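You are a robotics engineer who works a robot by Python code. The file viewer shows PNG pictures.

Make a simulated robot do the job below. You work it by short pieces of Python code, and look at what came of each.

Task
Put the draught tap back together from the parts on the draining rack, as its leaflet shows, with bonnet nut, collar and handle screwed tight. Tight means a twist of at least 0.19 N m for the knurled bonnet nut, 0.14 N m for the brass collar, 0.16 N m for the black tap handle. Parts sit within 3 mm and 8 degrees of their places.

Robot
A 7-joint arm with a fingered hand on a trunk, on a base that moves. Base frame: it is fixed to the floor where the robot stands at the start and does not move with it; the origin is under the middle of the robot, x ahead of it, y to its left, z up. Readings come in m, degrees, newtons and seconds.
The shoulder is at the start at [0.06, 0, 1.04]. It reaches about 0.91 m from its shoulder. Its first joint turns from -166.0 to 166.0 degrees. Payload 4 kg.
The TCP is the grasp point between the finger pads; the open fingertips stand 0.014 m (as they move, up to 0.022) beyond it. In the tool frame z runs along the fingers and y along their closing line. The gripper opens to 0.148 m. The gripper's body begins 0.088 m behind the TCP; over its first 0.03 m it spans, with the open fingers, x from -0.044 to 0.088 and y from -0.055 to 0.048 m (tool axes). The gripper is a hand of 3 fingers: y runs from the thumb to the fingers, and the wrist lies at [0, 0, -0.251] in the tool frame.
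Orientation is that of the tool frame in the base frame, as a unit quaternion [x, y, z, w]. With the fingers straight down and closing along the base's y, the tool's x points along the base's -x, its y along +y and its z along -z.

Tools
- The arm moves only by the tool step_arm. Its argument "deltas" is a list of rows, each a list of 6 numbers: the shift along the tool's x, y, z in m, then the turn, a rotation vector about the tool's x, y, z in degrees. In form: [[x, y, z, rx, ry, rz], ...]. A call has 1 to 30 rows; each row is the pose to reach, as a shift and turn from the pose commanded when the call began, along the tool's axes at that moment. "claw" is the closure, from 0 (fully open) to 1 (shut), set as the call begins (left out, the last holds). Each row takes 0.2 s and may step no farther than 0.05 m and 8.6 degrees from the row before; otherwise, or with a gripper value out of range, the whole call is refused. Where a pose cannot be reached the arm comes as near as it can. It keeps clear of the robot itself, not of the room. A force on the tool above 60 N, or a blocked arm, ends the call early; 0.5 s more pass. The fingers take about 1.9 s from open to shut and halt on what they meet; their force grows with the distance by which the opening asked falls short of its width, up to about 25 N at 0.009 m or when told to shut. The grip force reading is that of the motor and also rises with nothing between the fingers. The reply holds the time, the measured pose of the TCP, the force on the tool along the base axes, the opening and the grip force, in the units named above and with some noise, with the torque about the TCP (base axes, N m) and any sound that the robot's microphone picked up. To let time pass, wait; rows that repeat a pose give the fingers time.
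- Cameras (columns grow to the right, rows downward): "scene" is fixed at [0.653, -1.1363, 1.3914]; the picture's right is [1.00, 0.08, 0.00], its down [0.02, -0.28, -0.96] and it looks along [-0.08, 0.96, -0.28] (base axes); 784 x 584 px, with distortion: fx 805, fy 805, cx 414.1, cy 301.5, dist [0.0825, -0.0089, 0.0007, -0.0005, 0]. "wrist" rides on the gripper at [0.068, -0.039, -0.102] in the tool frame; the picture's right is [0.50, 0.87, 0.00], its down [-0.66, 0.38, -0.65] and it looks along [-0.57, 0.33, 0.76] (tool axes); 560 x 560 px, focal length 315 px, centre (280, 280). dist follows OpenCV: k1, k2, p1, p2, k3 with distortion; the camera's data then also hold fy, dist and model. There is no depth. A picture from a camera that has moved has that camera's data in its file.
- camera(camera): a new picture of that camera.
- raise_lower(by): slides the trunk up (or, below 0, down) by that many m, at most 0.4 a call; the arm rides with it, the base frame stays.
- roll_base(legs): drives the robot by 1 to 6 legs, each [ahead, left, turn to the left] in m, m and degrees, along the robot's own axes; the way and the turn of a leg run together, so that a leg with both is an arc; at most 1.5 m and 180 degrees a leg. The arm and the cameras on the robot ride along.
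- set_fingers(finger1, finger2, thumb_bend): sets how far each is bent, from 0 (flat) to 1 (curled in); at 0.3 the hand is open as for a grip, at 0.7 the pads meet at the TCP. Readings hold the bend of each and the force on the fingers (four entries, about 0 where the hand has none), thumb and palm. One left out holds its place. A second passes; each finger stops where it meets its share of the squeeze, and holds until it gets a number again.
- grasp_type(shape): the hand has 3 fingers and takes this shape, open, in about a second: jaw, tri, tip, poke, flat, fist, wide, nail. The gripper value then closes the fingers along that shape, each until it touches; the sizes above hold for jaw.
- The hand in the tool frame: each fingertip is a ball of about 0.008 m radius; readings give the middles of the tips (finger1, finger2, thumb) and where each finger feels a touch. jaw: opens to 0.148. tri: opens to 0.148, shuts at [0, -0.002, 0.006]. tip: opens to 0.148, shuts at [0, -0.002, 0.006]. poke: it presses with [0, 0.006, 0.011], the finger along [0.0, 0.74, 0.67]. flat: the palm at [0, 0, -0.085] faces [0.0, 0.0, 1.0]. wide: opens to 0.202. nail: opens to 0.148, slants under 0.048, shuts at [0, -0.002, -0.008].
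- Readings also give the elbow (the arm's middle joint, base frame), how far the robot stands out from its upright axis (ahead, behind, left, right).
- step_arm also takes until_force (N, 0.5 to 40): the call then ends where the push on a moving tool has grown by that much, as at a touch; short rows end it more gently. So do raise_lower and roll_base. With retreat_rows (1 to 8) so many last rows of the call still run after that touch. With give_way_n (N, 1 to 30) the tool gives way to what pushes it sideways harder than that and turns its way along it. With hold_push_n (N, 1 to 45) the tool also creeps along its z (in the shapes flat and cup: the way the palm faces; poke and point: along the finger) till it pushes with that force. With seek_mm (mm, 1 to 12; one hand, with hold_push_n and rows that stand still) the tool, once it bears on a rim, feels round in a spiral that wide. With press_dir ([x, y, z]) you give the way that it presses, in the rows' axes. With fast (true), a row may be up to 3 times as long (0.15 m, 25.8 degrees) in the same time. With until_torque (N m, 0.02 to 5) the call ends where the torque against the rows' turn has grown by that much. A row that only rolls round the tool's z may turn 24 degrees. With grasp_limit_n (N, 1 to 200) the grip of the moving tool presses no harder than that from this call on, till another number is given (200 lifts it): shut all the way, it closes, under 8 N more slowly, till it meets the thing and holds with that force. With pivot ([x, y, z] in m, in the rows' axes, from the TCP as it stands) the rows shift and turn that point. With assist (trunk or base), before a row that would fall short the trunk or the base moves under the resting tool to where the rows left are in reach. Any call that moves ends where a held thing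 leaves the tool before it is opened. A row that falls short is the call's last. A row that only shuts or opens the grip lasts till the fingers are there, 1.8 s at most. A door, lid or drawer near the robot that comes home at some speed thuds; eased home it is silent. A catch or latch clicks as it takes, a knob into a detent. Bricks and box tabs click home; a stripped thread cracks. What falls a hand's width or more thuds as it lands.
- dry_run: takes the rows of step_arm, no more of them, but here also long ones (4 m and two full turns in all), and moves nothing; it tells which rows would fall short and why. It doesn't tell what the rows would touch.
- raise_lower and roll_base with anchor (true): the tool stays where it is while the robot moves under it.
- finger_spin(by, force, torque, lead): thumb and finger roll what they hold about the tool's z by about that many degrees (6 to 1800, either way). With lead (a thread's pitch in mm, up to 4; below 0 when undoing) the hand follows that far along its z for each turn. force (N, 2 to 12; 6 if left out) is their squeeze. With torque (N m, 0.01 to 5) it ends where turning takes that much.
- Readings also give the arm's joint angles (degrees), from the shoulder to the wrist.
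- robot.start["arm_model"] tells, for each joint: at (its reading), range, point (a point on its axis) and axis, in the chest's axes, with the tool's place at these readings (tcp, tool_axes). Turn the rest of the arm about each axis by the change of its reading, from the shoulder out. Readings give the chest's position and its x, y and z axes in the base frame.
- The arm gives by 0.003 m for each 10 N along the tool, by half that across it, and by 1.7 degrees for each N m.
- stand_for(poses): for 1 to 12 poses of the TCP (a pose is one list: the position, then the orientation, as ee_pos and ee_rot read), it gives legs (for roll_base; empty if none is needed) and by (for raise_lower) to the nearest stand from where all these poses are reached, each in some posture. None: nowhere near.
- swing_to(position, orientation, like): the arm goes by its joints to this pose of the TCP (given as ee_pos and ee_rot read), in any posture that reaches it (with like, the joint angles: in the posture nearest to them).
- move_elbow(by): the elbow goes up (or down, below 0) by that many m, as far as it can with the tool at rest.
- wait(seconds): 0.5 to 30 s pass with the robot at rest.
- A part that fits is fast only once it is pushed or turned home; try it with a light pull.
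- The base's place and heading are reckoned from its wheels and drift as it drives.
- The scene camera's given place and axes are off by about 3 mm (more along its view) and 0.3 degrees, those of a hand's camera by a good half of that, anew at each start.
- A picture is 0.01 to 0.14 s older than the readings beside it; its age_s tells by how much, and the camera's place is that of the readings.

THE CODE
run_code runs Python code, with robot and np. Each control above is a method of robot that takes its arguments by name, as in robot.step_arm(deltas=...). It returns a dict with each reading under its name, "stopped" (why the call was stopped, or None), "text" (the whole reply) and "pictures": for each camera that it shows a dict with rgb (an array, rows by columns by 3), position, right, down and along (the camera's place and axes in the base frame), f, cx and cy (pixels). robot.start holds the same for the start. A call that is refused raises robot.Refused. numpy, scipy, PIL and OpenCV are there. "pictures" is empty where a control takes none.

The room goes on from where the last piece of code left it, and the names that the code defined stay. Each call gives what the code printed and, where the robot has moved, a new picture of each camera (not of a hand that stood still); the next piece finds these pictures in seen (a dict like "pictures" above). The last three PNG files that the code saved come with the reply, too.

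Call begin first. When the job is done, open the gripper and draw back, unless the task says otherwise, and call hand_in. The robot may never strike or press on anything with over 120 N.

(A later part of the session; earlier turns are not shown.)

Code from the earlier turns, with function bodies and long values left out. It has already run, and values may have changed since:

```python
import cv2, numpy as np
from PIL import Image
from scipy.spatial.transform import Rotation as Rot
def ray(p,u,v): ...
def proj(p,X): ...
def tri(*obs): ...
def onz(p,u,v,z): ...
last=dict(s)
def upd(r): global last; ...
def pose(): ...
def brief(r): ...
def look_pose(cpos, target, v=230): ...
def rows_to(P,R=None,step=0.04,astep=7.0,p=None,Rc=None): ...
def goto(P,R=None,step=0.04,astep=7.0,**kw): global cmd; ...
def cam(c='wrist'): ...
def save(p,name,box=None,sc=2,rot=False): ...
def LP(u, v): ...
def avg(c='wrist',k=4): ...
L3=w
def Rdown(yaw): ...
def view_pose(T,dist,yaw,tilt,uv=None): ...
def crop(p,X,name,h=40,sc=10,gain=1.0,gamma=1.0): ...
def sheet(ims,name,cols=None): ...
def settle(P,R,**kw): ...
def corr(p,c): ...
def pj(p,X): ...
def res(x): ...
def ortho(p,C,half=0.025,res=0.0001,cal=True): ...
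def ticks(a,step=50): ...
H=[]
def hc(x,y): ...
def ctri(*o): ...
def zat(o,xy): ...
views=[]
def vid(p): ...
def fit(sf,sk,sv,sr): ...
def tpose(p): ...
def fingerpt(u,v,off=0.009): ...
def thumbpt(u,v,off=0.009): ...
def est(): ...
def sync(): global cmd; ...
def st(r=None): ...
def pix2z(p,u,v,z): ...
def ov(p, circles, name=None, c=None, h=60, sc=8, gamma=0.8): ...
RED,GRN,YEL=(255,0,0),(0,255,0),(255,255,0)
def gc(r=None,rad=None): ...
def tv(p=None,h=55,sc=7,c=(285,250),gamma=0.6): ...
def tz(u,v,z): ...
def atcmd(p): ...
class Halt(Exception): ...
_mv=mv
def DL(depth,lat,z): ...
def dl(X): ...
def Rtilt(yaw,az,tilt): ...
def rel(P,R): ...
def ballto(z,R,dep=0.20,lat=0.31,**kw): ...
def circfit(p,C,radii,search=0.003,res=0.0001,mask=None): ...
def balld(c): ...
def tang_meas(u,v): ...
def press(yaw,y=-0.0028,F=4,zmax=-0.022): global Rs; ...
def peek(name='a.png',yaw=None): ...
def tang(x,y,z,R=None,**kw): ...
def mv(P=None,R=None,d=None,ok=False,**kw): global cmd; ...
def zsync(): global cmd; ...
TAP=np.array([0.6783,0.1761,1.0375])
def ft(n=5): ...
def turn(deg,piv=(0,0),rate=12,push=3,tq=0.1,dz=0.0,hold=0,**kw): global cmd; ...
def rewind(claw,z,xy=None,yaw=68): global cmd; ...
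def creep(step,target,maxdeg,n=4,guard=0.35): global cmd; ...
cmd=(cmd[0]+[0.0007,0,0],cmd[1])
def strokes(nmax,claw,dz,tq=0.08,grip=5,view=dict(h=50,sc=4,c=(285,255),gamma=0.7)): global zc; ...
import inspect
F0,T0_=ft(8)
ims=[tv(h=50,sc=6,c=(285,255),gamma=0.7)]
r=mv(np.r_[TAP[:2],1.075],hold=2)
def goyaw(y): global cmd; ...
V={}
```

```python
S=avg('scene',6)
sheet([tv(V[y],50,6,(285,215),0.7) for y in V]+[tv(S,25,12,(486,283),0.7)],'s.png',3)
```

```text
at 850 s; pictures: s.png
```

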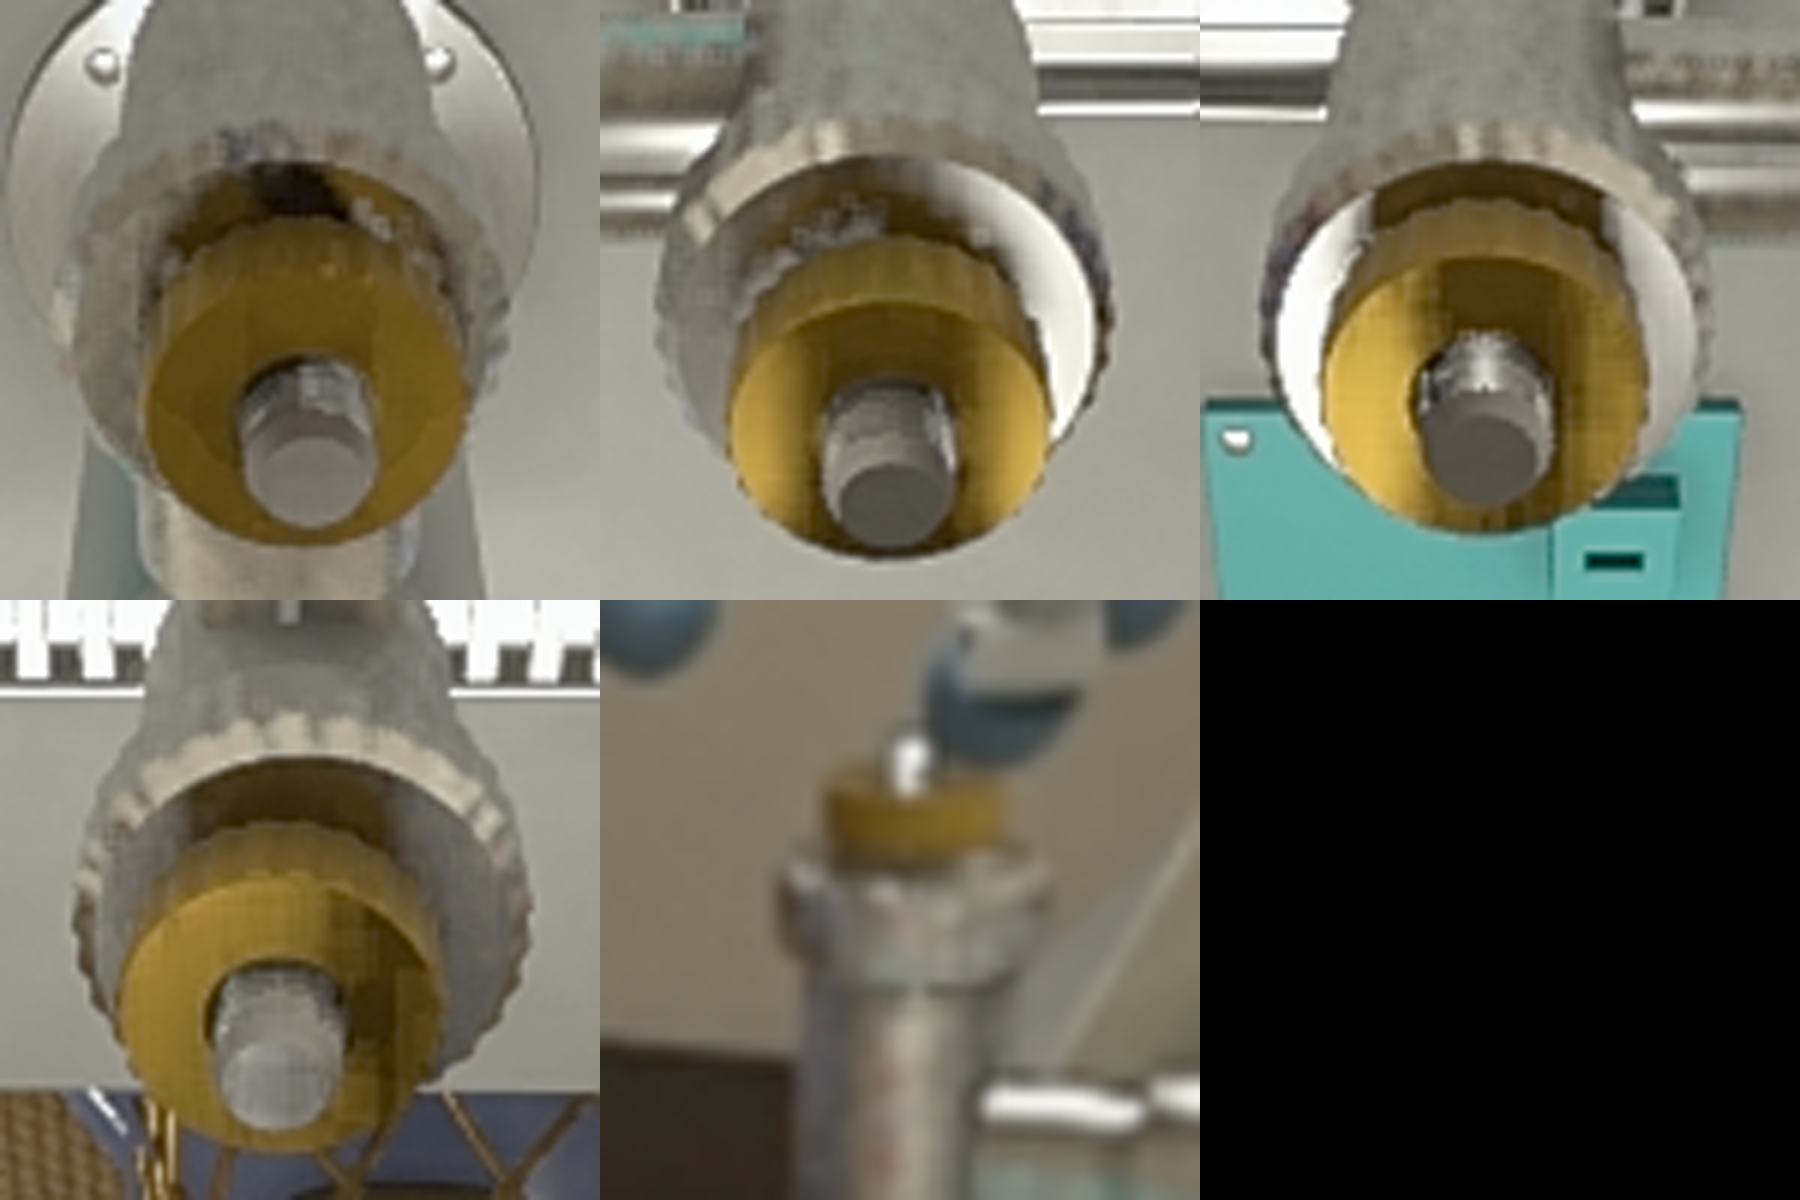

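```python
import os,glob
fs=sorted(glob.glob('*.png'),key=os.path.getmtime);print(os.getcwd(),fs)
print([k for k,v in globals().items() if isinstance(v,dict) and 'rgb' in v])
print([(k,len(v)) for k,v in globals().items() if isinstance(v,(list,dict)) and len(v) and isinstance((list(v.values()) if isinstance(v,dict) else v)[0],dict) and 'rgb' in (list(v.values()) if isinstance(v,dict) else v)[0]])
```

```text
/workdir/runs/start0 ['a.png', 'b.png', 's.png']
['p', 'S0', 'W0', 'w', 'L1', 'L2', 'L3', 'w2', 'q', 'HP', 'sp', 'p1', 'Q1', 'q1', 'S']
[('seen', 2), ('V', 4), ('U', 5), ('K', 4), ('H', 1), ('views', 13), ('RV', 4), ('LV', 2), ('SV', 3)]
at 850 s; pictures: none, as the robot has not moved
```

```python
from PIL import ImageDraw
L=[]
def add(n,p):
    I=Image.fromarray(p['rgb']).resize((280,280));ImageDraw.Draw(I).text((4,4),n,fill=(255,0,0));L.append(I)
for k in ['p','W0','w','L1','L2','L3','w2','q','HP','p1','Q1','q1']: add(k,globals()[k])
for k in ['U','K','H','views','RV','LV','SV']:
    v=globals()[k]
    for kk,p_ in (v.items() if isinstance(v,dict) else enumerate(v)): add(k+str(kk),p_)
sheet(L,'s.png',7)
```

```text
at 850 s; pictures: s.png
```

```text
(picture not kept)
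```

```python
sheet([tv(views[5],40,8,(285,148),1.2),tv(views[6],40,8,(298,127),1.2),tv(H[0],45,7,(365,195),0.7),tv(L3,50,6,(320,205),1.0),tv(L3,50,6,(150,205),1.0),tv(L3,50,6,(440,95),1.0)],'s.png',3)
for k in (5,6): print(views[k]['position'])
```

```text
[0.6684 0.174  1.2224]
[0.6695 0.1748 1.2241]
at 850 s; pictures: s.png
```

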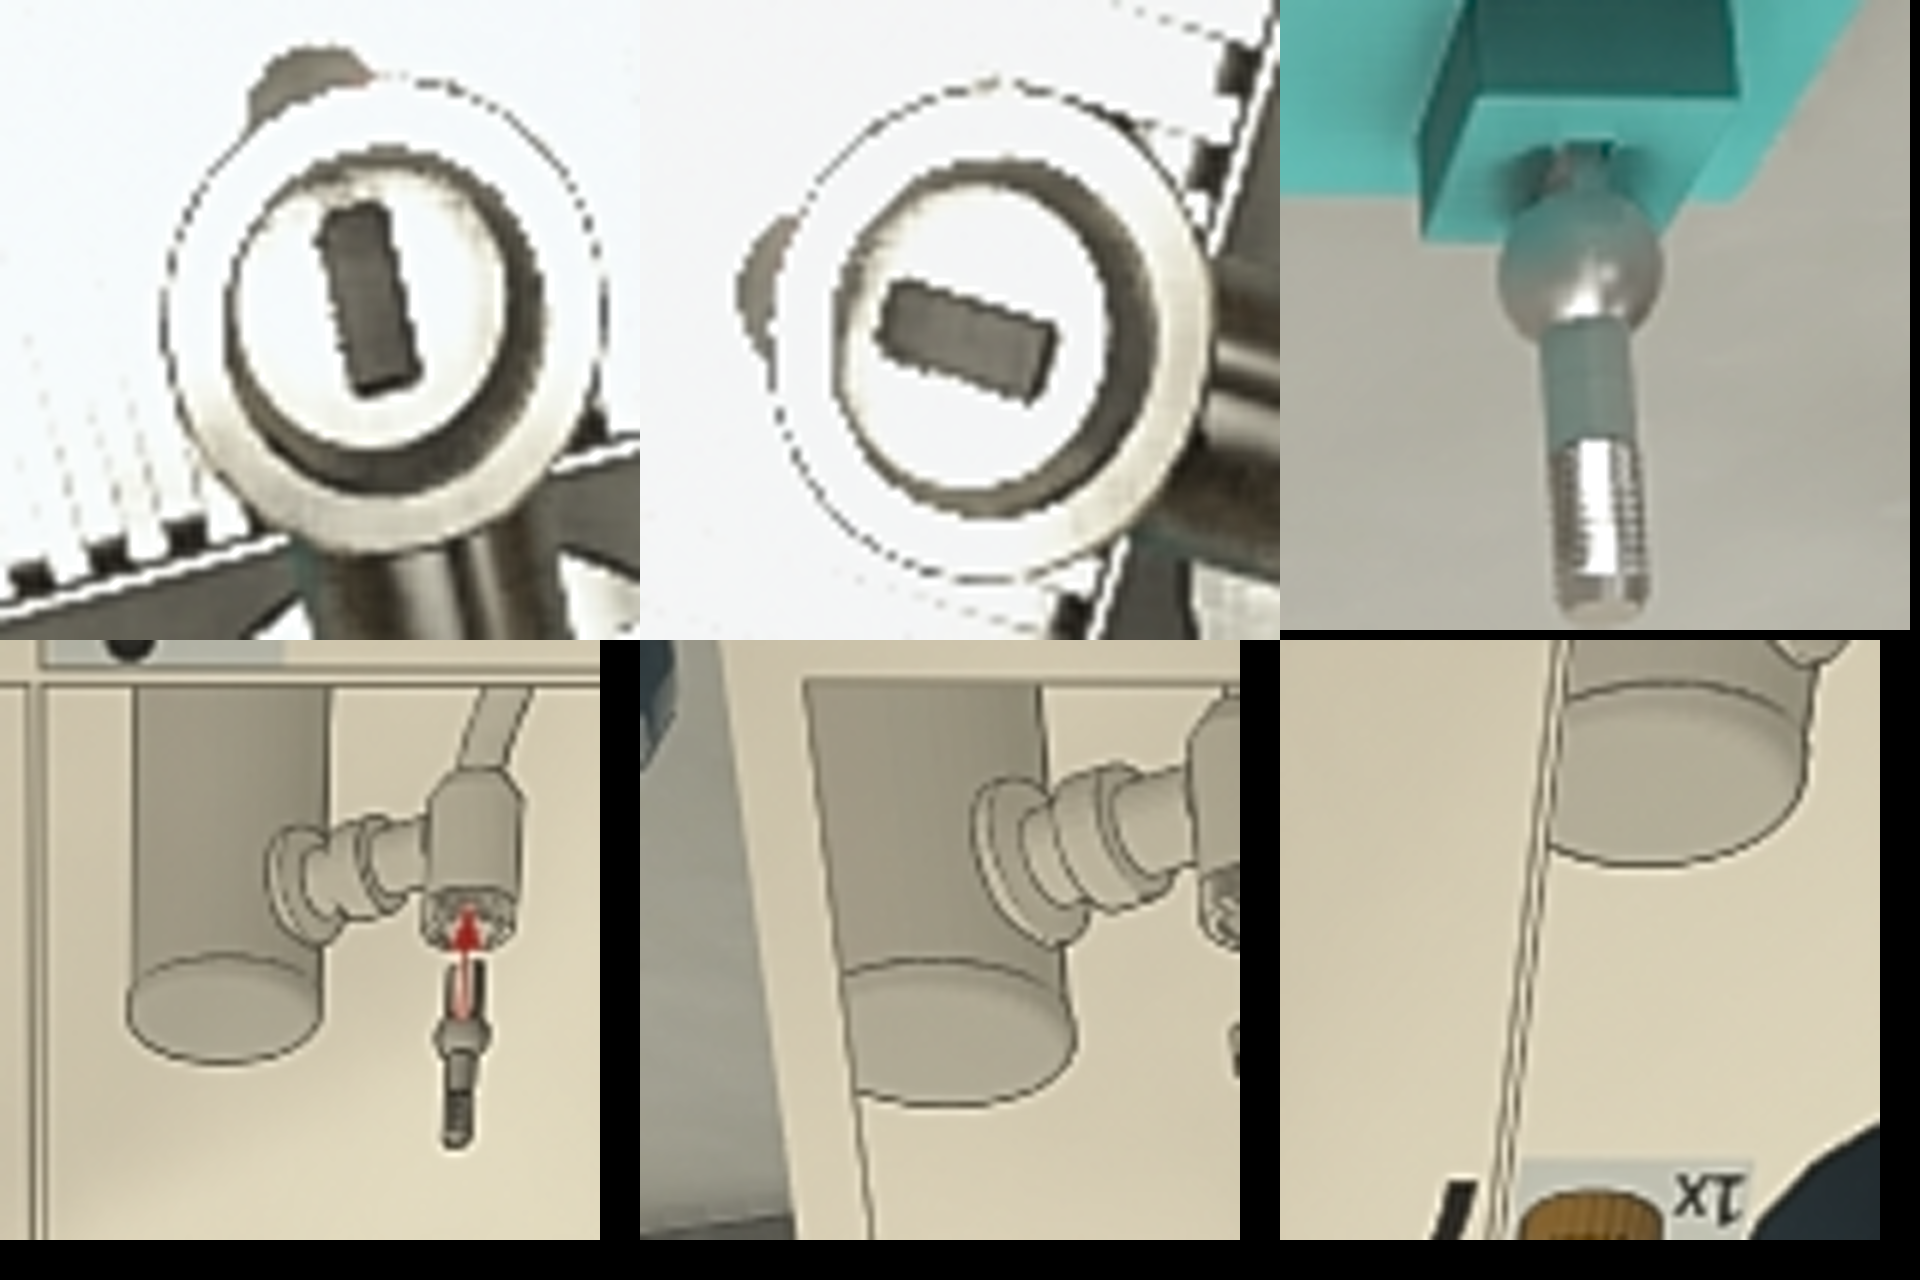

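```python
def px(u,v): return (235+u/6,165+v/6)
ys=list(V)
stem=[(311,483),(292,503),(287,460),(278,488)]
col=[(307,408),(290,430),(286,394),(280,413)]
print('stem',ctri(*[(V[y],*px(*s)) for y,s in zip(ys,stem)]))
print('col',ctri(*[(V[y],*px(*s)) for y,s in zip(ys,col)]))
Sm=ctri(*[(V[y],*px(*s)) for y,s in zip(ys,stem)])[0]
Cl=ctri(*[(V[y],*px(*s)) for y,s in zip(ys,col)])[0]
o=[]
for y in ys:
    o.append(ov(V[y],[(Cl,0.0125,RED),(Cl-[0,0,0.008],0.013,GRN),(np.r_[TAP[:2],1.044],0.0175,YEL),(Sm,0.004,RED)],None,c=(285,220),h=45,sc=9)[0])
sheet(o,'s.png',2)
```

```text
stem (array([0.6791, 0.178 , 1.0633]), [0.0002, 0.0006, 0.0004, 0.0003])
col (array([0.6791, 0.1778, 1.0536]), [0.0004, 0.0007, 0.0004, 0.0003])
at 850 s; pictures: s.png
```

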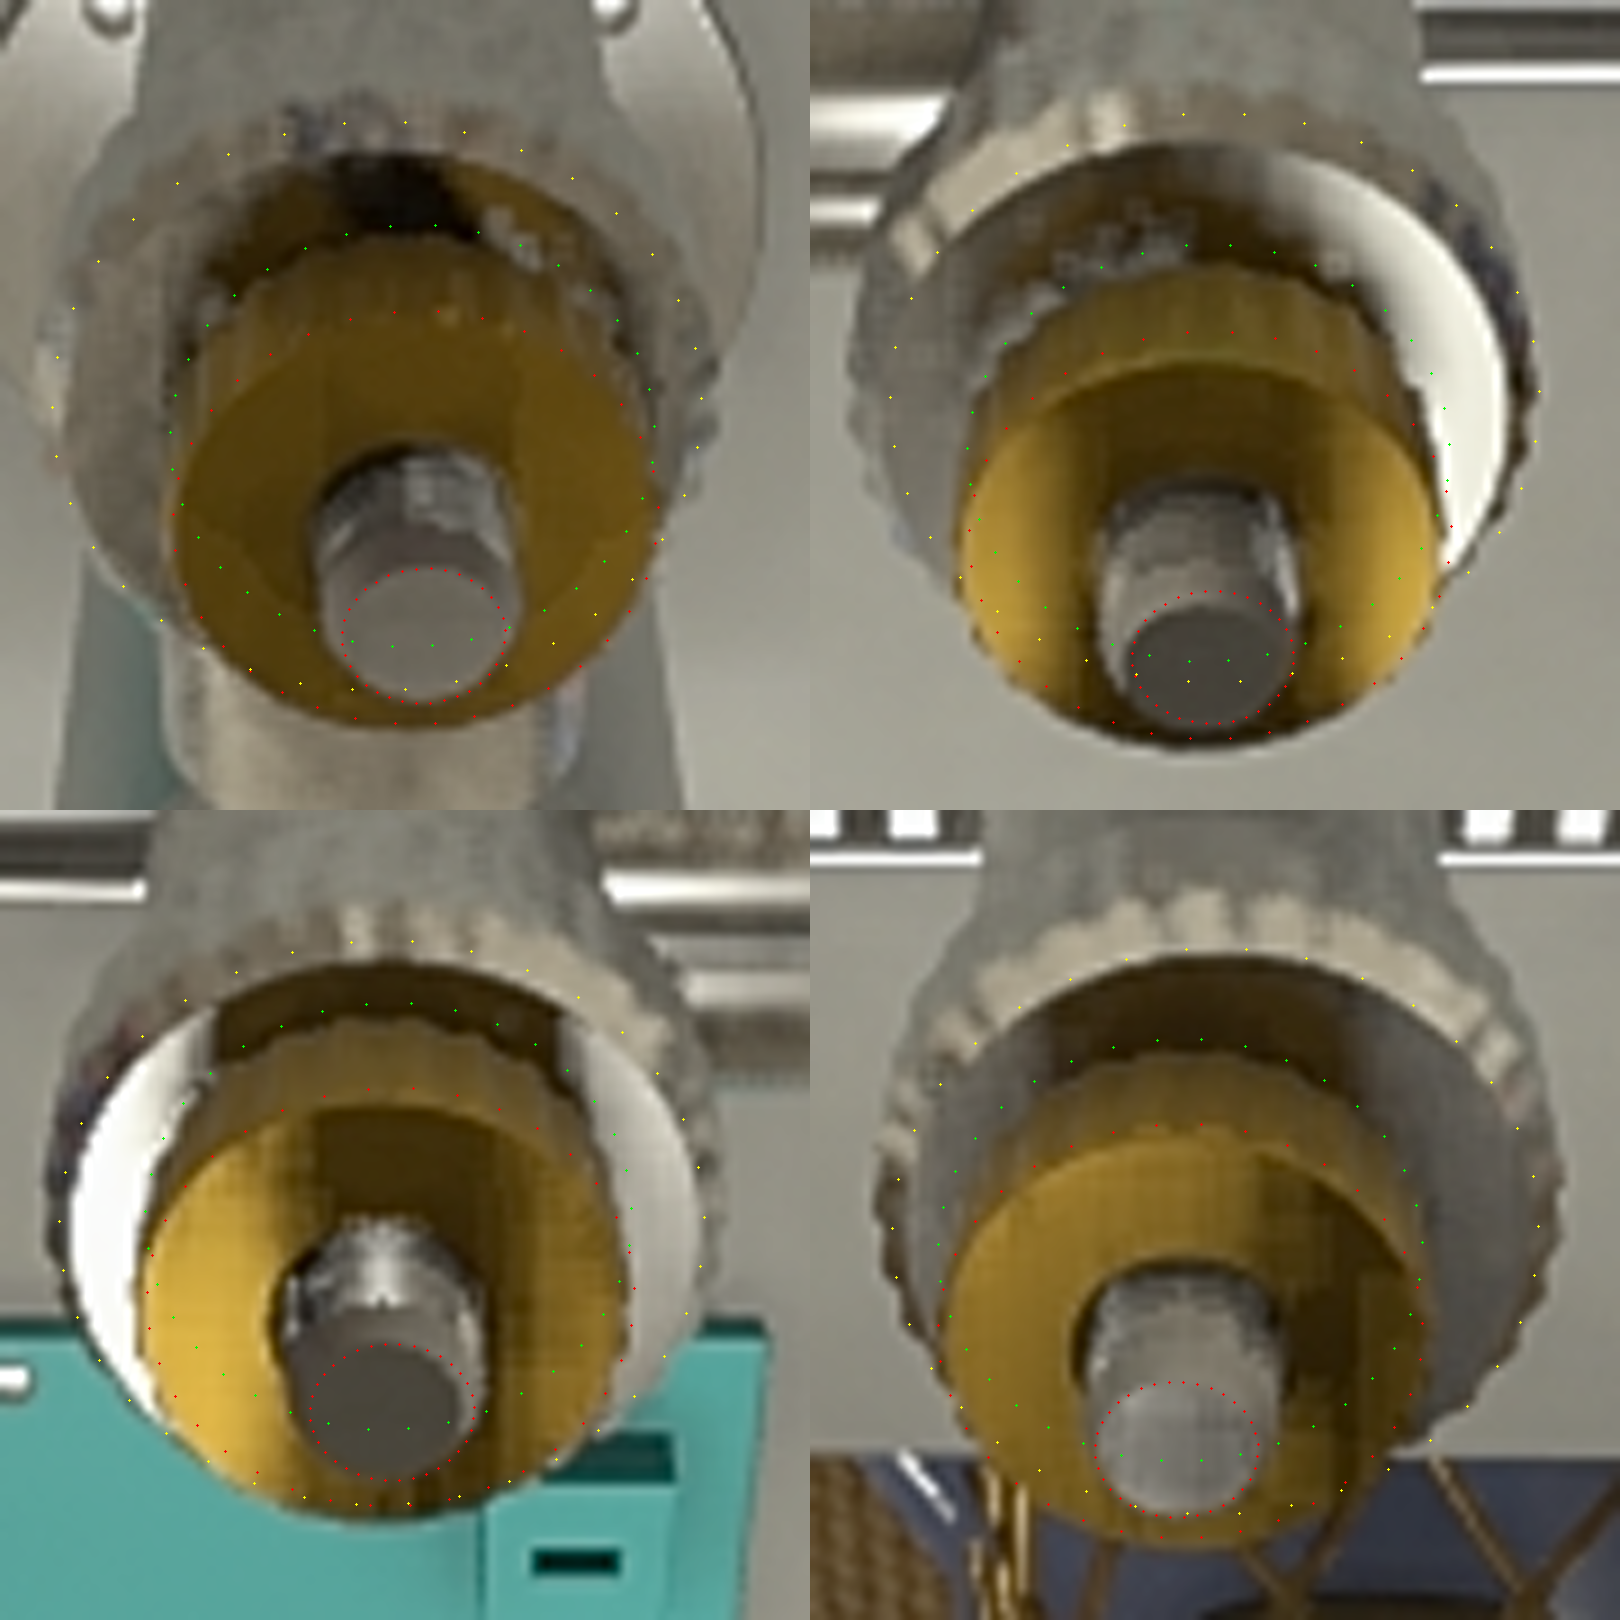

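```python
SOUNDS=[]
def upd(r):
    global last
    if 'ee_pos' in r: last=r
    for l in r.get('text','').split('\n'):
        if any(w_ in l.lower() for w_ in('sound','heard','crack','click','thud','micro')): SOUNDS.append(l);print('!!',l)
    return r
goyaw(15)
r=mv(np.r_[TAP[:2],1.11],hold=1)
r=upd(robot.grasp_type(shape='tip'))
r=mv(hold=3,claw=0.72);st()
r=mv(np.r_[TAP[:2]+[0.0005,0.0012],1.075],hold=1)
r=mv(np.r_[TAP[:2]+[0.0005,0.0012],1.0595],hold=2,until_force=3,ok=True);st()
F0,T0_=ft(8);print(F0,T0_)
ims=[tv(h=50,sc=6,c=(285,235),gamma=0.7)]
r=mv(hold=6,claw=1.0,grasp_limit_n=5);st();print(gc(),r.get('touch'))
ims.append(tv(h=50,sc=6,c=(285,235),gamma=0.7))
print(ft(4))
sheet(ims,'s.png',2)
```

```text
t 857.8 pos [0.6771, 0.1748, 1.11] F [-0.01, 0.06, -0.14] T [0.02, -0.02, 0.0] w 0.0418 g 0.0 [0.1, 0.0, 0.1, 0.0, 0.0, 0.0] j7 -103.7 
t 859.8 pos [0.679, 0.177, 1.0602] F [-0.14, -0.49, -0.39] T [0.04, 0.05, -0.02] w 0.0418 g 0.1 [0.0, 0.1, 0.0, 0.0, 0.0, 0.0] j7 -102.5 
[ 0.05    0.0262 -0.0138] [-0.0062  0.0012 -0.0037]
t 866.5 pos [0.6791, 0.1766, 1.0602] F [0.1, -0.75, 0.07] T [-0.03, 0.0, -0.02] w 0.0218 g 4.0 [2.8, 3.1, 0.1, 0.1, 4.0, 0.0] j7 -102.5 
(array([0.0007, 0.0006, 0.0058]), np.float64(0.01849681053865862)) [[0.012, 0.0066, 0.0059], [-0.0101, 0.0079, 0.0056], [0.0003, -0.0115, 0.0062]]
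(array([ 0.475 , -1.1025, -0.0925]), array([-0.0075, -0.005 ,  0.0225]))
at 869 s; pictures: scene, wrist, s.png
```

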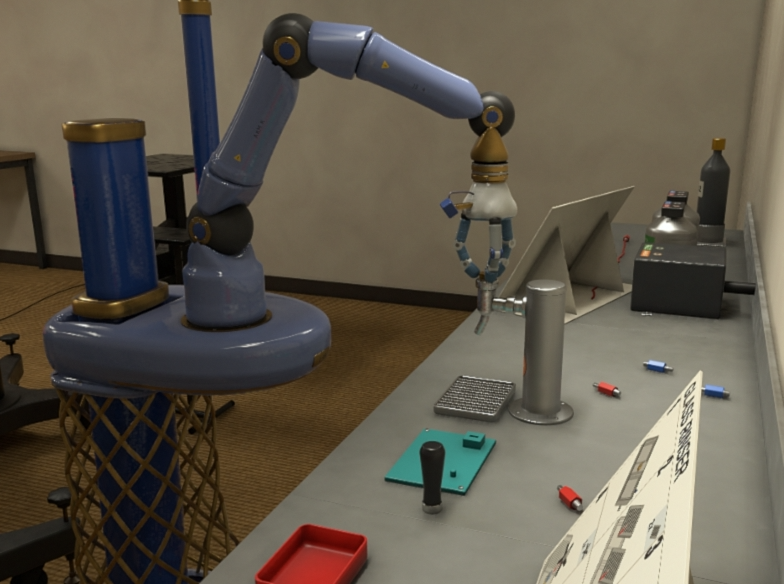

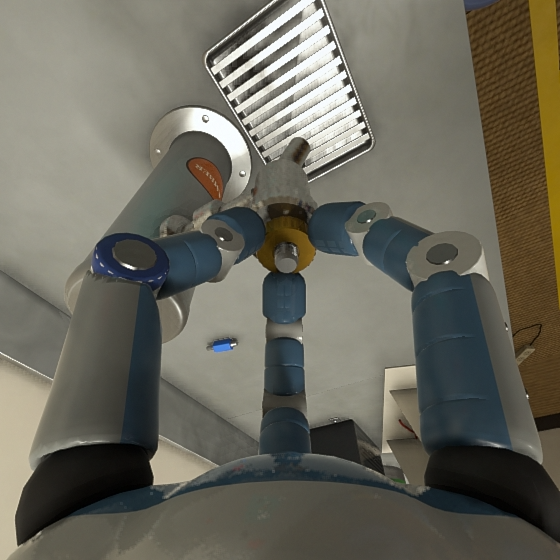

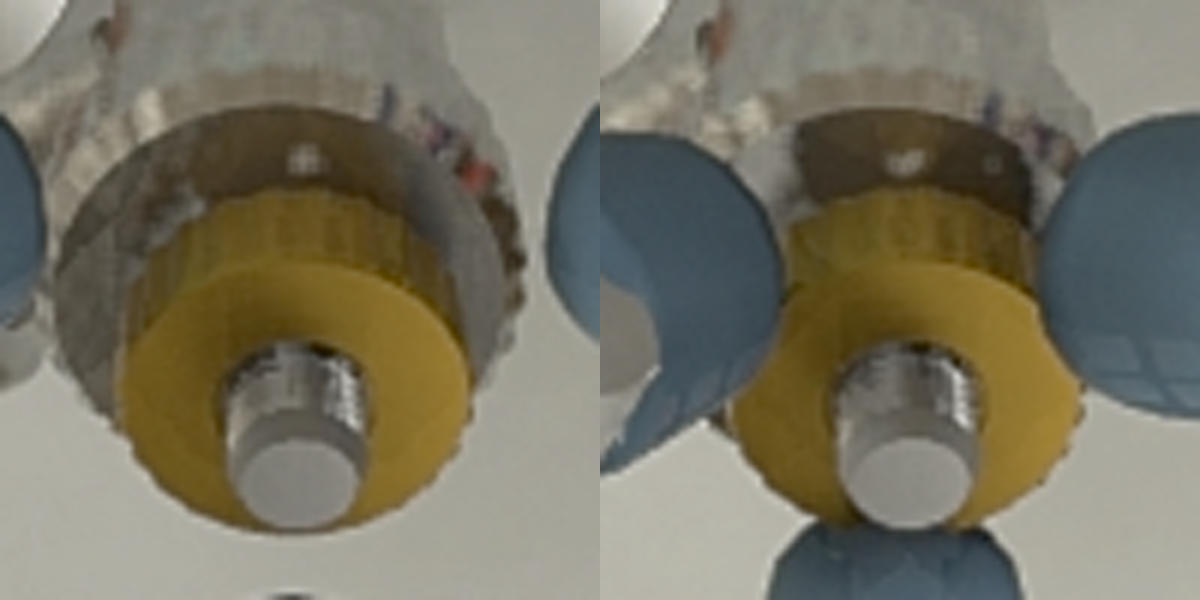

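```python
r=mv(hold=2,claw=1.0,grasp_limit_n=10)
r=mv(d=[-0.0005,-0.0017,0],hold=3,until_force=5);st();print(gc(),ft(3))
ims=[tv(h=50,sc=6,c=(285,235),gamma=0.7)]
def creep2(step,target,maxdeg,n=2,guard=0.3):
    global cmd
    tot=0
    while abs(tot)<maxdeg:
        r=upd(robot.step_arm(deltas=[[0,0,0,0,0,step/2],[0,0,0,0,0,step],[0,0,0,0,0,step]],until_torque=guard))
        cmd=(cmd[0],cmd[1]*Rot.from_euler('z',step,degrees=True));tot+=step
        t0=r['ft_torque'][2]
        F,T=ft(n);Tz=(T[2]*n+t0)/(n+1)-T0_[2]
        print(round(tot,1),'Tz %.3f'%Tz,F.round(1),[r['finger forces'][i] for i in(0,1,4)],(gc()[0]*1000).round(1))
        if r['stopped']: print(r['stopped']);sync();break
        if Tz*np.sign(step)>target: break
    return tot
creep2(2,0.10,20)
ims.append(tv(h=50,sc=6,c=(285,235),gamma=0.7))
sheet(ims,'s.png',2)
```

```text
t 870.2 pos [0.679, 0.177, 1.0614] F [0.59, -0.4, 0.26] T [0.01, -0.02, 0.01] w 0.0211 g 6.8 [5.5, 5.3, 0.0, 0.1, 6.6, 0.1] j7 -102.7 
(array([0.0008, 0.0007, 0.0055]), np.float64(0.01828434978450756)) (array([ 0.46  , -0.3333,  0.34  ]), array([-0.04  , -0.03  ,  0.0133]))
2 Tz 0.014 [ 0.4 -0.2  0.4] [6.1, 5.7, 6.6] [1.4 1.  5.4]
4 Tz 0.024 [ 0.5 -0.8  1.4] [6.4, 5.8, 7.1] [1.4 1.  5.4]
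6 Tz 0.014 [ 0.4 -0.4  0.6] [6.3, 5.8, 7.2] [1.  1.2 5.1]
8 Tz 0.044 [-0.  -0.3  0.9] [6.4, 5.4, 7.6] [1.1 0.5 5.3]
10 Tz 0.070 [ 0.6 -0.4  0.5] [8.2, 7.6, 10.5] [1.1 0.5 5.3]
12 Tz 0.064 [ 0.2 -0.4  1.1] [8.7, 7.3, 10.7] [2.  0.3 5. ]
14 Tz 0.090 [ 0.2 -1.4  2.6] [9.1, 7.5, 11.7] [ 1.4 -0.   5.2]
16 Tz 0.134 [ 0.1 -2.2  1.5] [8.7, 7.0, 12.2] [2.1 0.3 5.3]
at 887 s; pictures: scene, wrist, s.png
```

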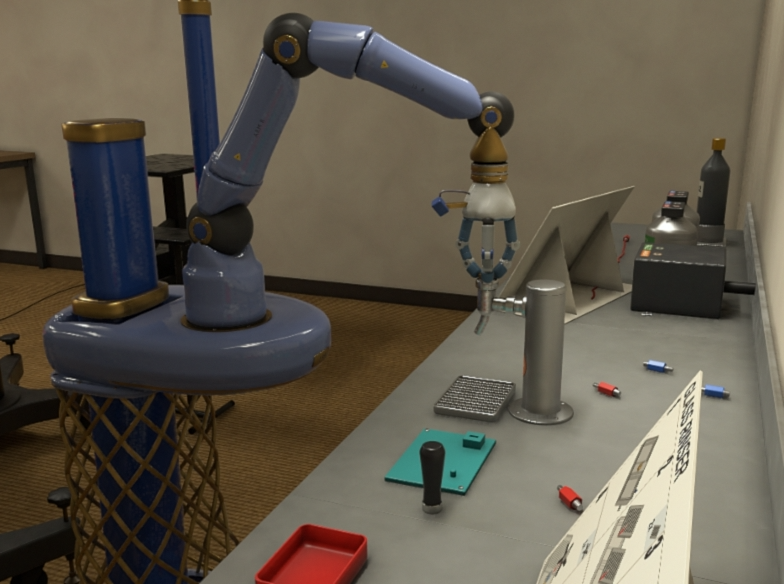

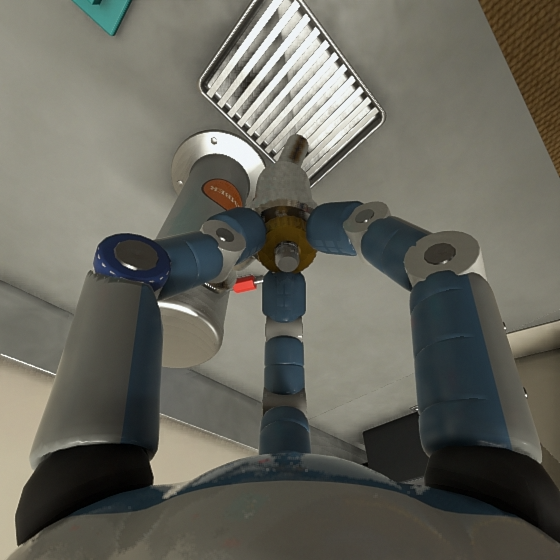

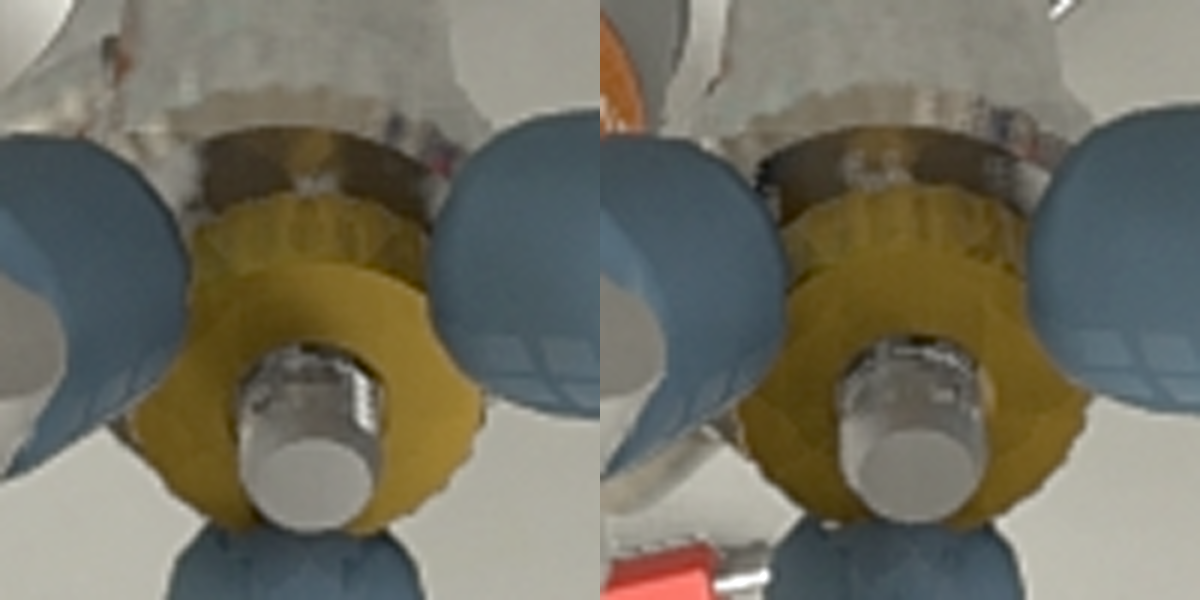

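```python
r=mv(d=[0,-0.0004,0],hold=3,claw=1.0,grasp_limit_n=16);st();print(gc(),ft(3))
ims=[tv(h=50,sc=6,c=(285,235),gamma=0.7)]
creep2(1.5,0.195,9,n=3)
print(ft(6)[1]-T0_)
ims.append(tv(h=50,sc=6,c=(285,235),gamma=0.7))
sheet(ims,'s.png',2)
```

```text
t 888.3 pos [0.6789, 0.1749, 1.0604] F [0.68, -1.07, 0.6] T [-0.03, -0.04, 0.13] w 0.0211 g 16.0 [14.4, 12.4, 0.0, 0.0, 16.4, 0.1] j7 -87.9 
(array([ 0.0015, -0.    ,  0.0051]), np.float64(0.01764938137927927)) (array([ 0.3   , -0.7867,  0.63  ]), array([-0.0133, -0.0133,  0.1033]))
1.5 Tz 0.116 [ 0.2 -0.4  0.6] [16.3, 12.1, 16.9] [1.7 0.1 5.2]
3.0 Tz 0.116 [ 0.2 -0.5  0.9] [16.6, 11.7, 16.6] [2.1 0.3 5.2]
4.5 Tz 0.114 [ 0.  -0.8  0.7] [16.9, 11.0, 17.2] [1.1 0.2 5.1]
6.0 Tz 0.126 [-0.3 -1.1  0.6] [16.1, 11.9, 17.3] [ 1.9 -0.3  5.1]
7.5 Tz 0.084 [-0.5 -0.6  0.6] [15.4, 13.7, 15.5] [1.5 0.4 5.1]
9.0 Tz 0.091 [-0.2 -0.4  1. ] [15.5, 16.3, 15.2] [1.9 0.1 5.1]
[-0.0104 -0.0713  0.0954]
at 910 s; pictures: scene, wrist, s.png
```

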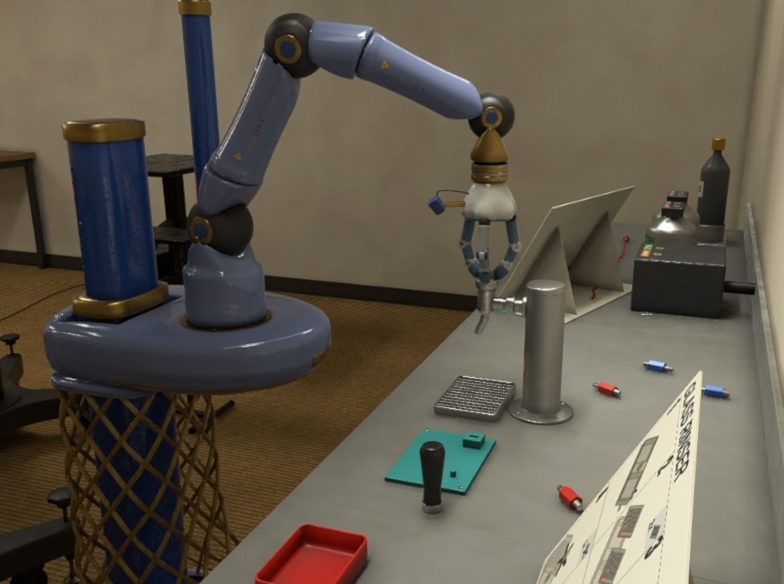

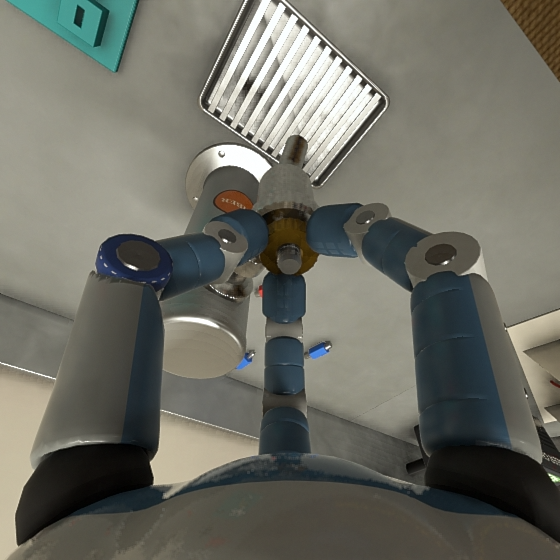

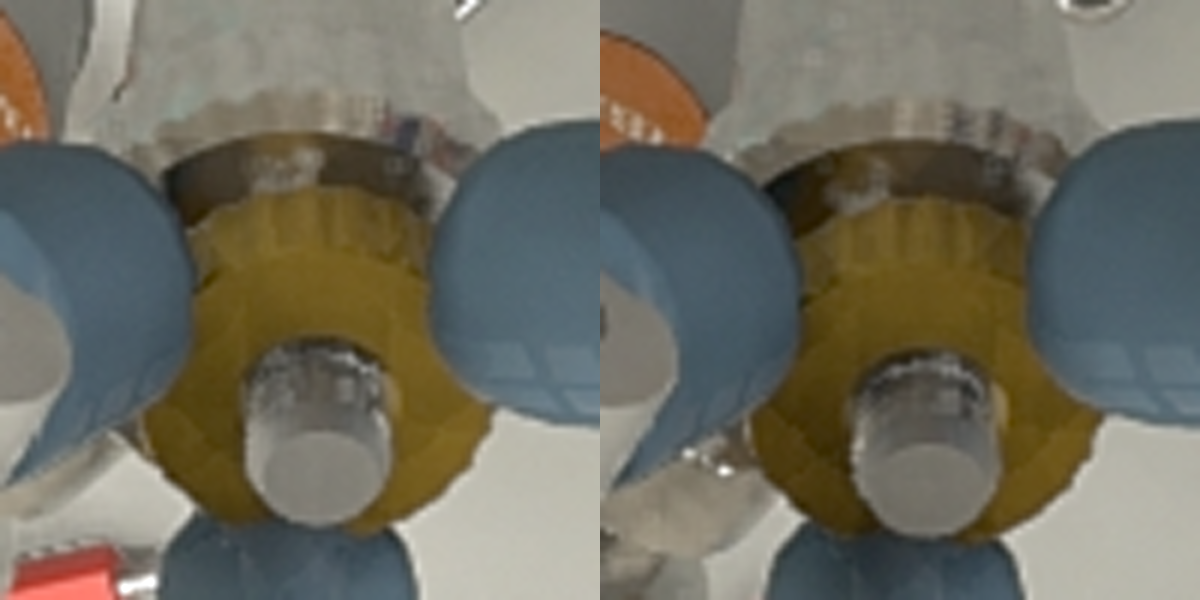

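```python
ims=[tv(h=50,sc=6,c=(285,235),gamma=0.7)]
r=mv(hold=1,claw=1.0,grasp_limit_n=20)
tot=0;prev=0
while tot<16:
    r=upd(robot.step_arm(deltas=[[0,0,0,0,0,1],[0,0,0,0,0,2]],until_torque=0.15))
    cmd=(cmd[0],cmd[1]*Rot.from_euler('z',2,degrees=True));tot+=2
    Tz=r['ft_torque'][2]-T0_[2]
    print(tot,r['time_s'],'Tz %.3f'%Tz,r['contact_force'],[r['finger forces'][i] for i in(0,1,4)])
    if r['stopped']: print(r['stopped']);sync();break
    if Tz>0.225 or (Tz+prev)/2>0.2: break
    prev=Tz
ims.append(tv(h=50,sc=6,c=(285,235),gamma=0.7))
print([round(upd(robot.wait(seconds=0.5))['ft_torque'][2]-T0_[2],3) for _ in range(6)])
sheet(ims,'s.png',2)
```

```text
2 911.5 Tz 0.084 [-0.1, -0.8, 1.0] [20.0, 18.2, 16.9]
4 912.5 Tz 0.074 [0.3, -0.9, 1.6] [20.6, 17.9, 16.7]
6 913.4 Tz 0.084 [0.7, -1.4, 1.5] [20.5, 18.5, 16.0]
8 914.2 Tz 0.154 [0.0, -2.5, 0.0] [20.4, 19.1, 16.0]
10 915.1 Tz 0.184 [0.2, -1.5, 1.5] [20.6, 18.5, 16.5]
12 916.0 Tz 0.214 [0.7, -4.0, 1.5] [19.9, 17.9, 17.3]
14 917.0 Tz 0.234 [0.5, -3.5, 1.1] [20.1, 18.6, 16.7]
[np.float64(0.244), np.float64(0.234), np.float64(0.234), np.float64(0.234), np.float64(0.224), np.float64(0.254)]
at 920 s; pictures: scene, wrist, s.png
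```

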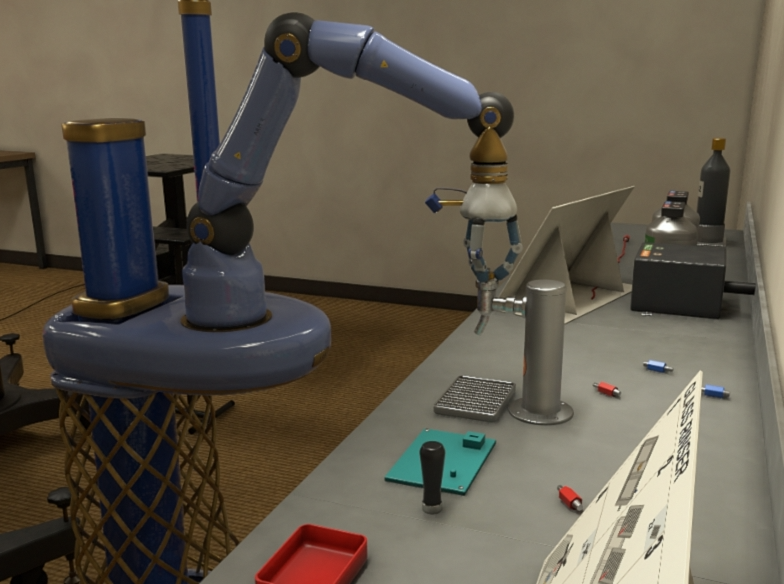

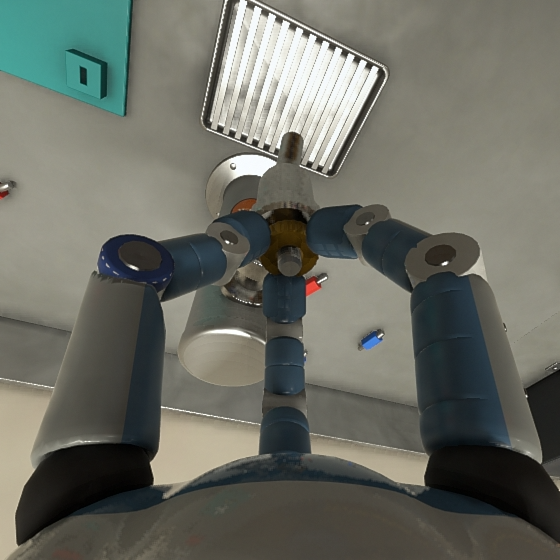

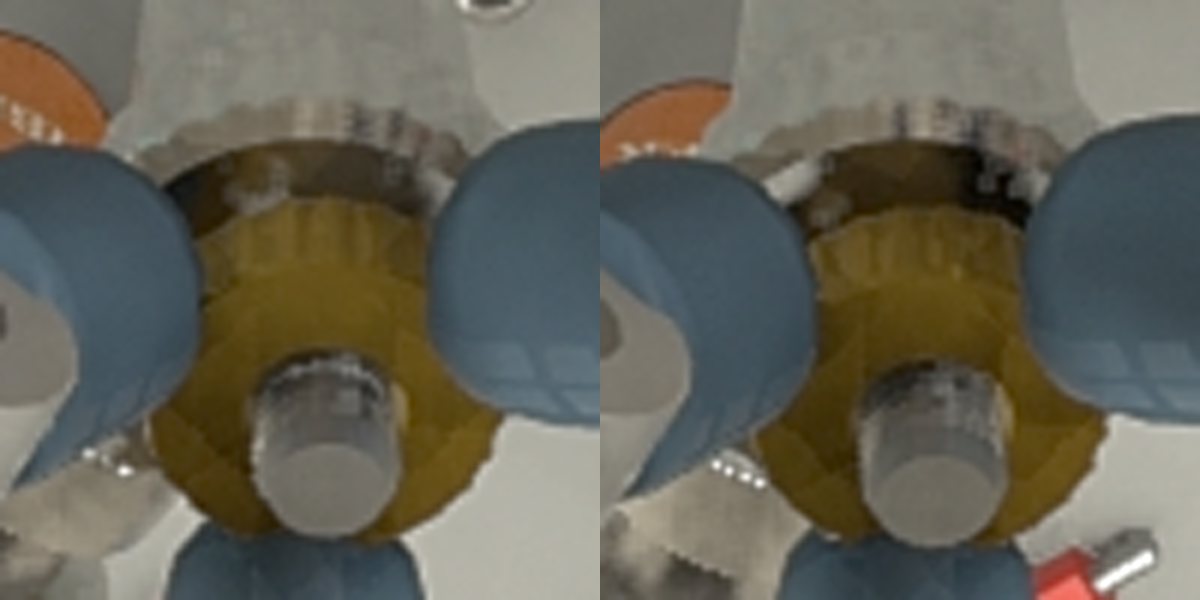

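```python
creep2(-2,-0.02,12,n=2)
print(ft(3))
r=mv(hold=2,claw=1.0,grasp_limit_n=6)
ims=[tv(h=50,sc=6,c=(285,235),gamma=0.7)]
r=_mv(hold=3,claw=0.72);st()
ims.append(tv(h=50,sc=6,c=(285,235),gamma=0.7))
r=mv(np.r_[TAP[:2],1.085],hold=1)
V={}
for y in [-45,45]:
    goyaw(y); V[y]=avg('wrist',3); ims.append(tv(V[y],50,6,(285,205),0.7))
sheet(ims,'s.png',2)
```

```text
-2 Tz 0.194 [-1.3 -2.4  0.3] [20.1, 20.3, 16.2] [1.2 2.3 5. ]
-4 Tz 0.114 [-0.5 -3.   0.9] [19.2, 20.6, 15.3] [1.2 2.3 5. ]
-6 Tz 0.054 [-0.4 -1.1  0.3] [19.9, 20.9, 13.4] [0.8 2.6 4.8]
-8 Tz 0.027 [-0.  -1.   1.5] [15.9, 16.3, 11.6] [0.8 2.6 4.8]
-10 Tz -0.016 [-0.4 -0.3  1.3] [15.8, 16.4, 11.0] [0.8 2.9 5. ]
(array([-0.2367, -0.3967,  1.0767]), array([-0.07  ,  0.0333,  0.    ]))
t 934.9 pos [0.6774, 0.1746, 1.0597] F [0.03, -0.1, 0.16] T [0.0, -0.01, 0.02] w 0.0412 g 0.1 [0.1, 0.0, 0.0, 0.0, 0.0, 0.1] j7 -75.4
at 939 s; pictures: scene, wrist, s.png
```

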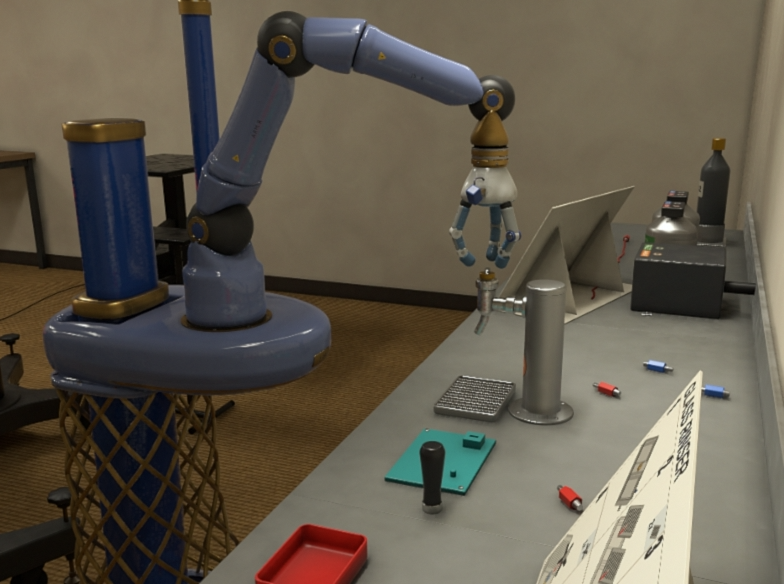

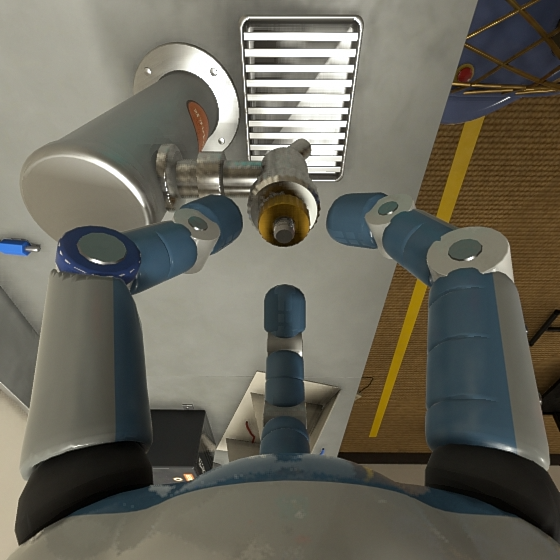

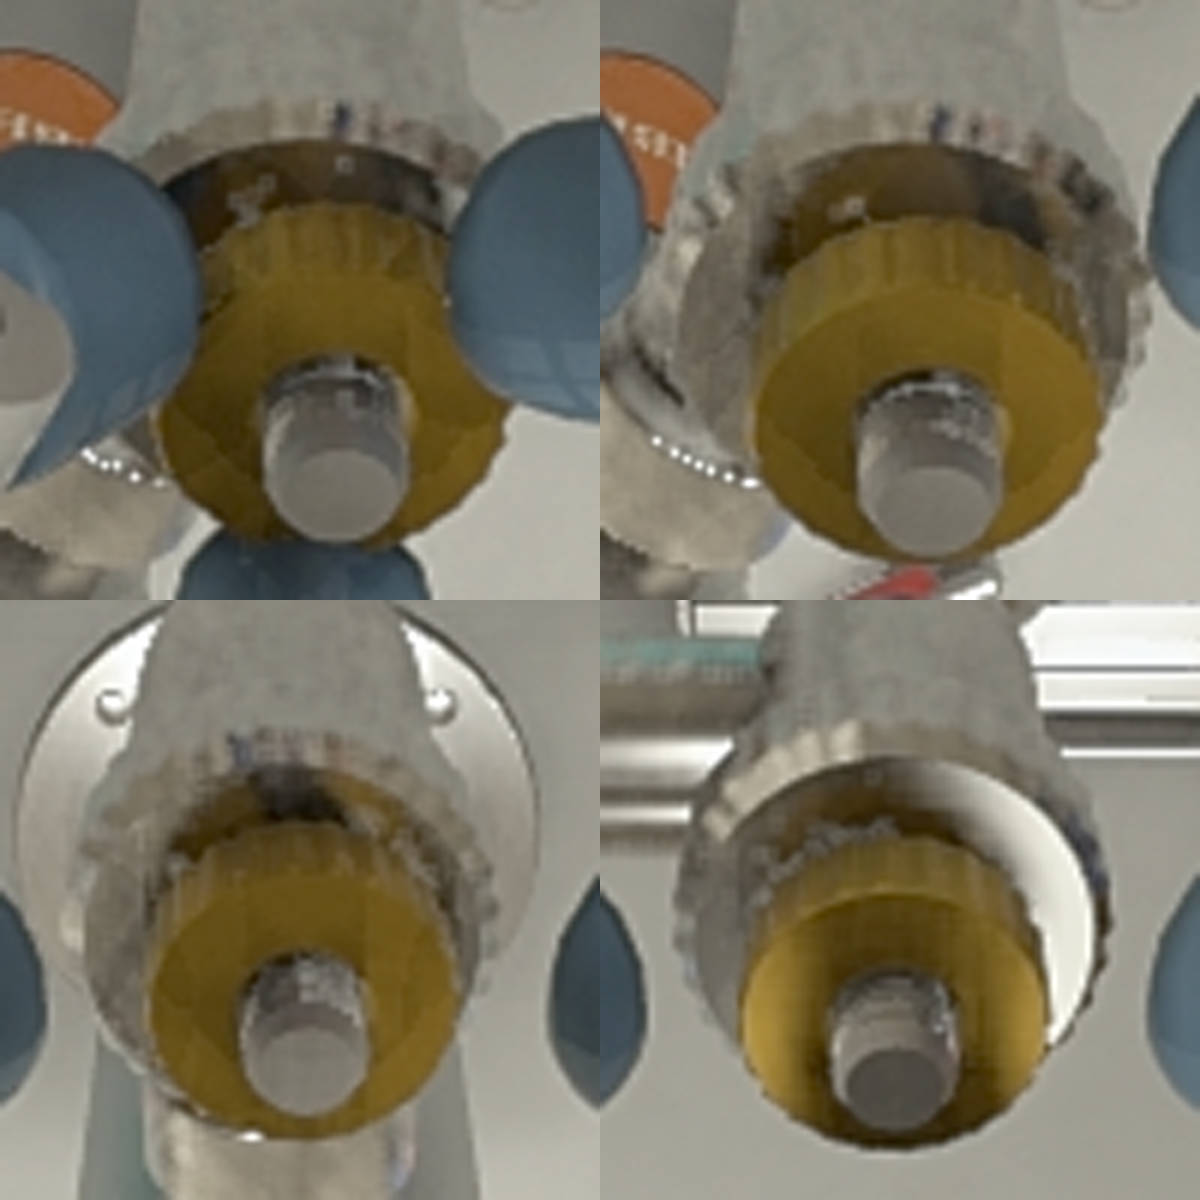

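```python
goyaw(0)
r=mv(np.r_[TAP[:2],1.14],hold=1)
r=mv(hold=2,claw=0.62)
HB=np.array([0.609,-0.178,0.9135])
r=mv([0.62,-0.05,1.12])
r=mv([HB[0],HB[1],1.05])
r=mv([HB[0],HB[1],0.955],hold=3);st()
HV=[avg('wrist',3)]
r=mv(R=Rdown(-90),hold=3);st()
HV.append(avg('wrist',3))
sheet([ov(p_,[(HB-[0,0,0.012],0.0168,RED),(np.r_[HB[:2],0.820],0.0135,GRN)],None,c=(285,170),h=70,sc=6)[0] for p_ in HV],'s.png',2)
```

```text
t 947.2 pos [0.6071, -0.1781, 0.9536] F [0.33, -0.64, -0.42] T [0.04, 0.02, 0.02] w 0.0559 g 0.2 [0.0, 0.1, 0.1, 0.1, 0.0, 0.1] j7 -130.2 
t 950.5 pos [0.6066, -0.1781, 0.9535] F [0.23, -0.28, -0.25] T [-0.01, -0.02, -0.01] w 0.0559 g 0.1 [0.1, 0.0, 0.0, 0.1, 0.0, 0.1] j7 -50.1
at 951 s; pictures: scene, wrist, s.png
```

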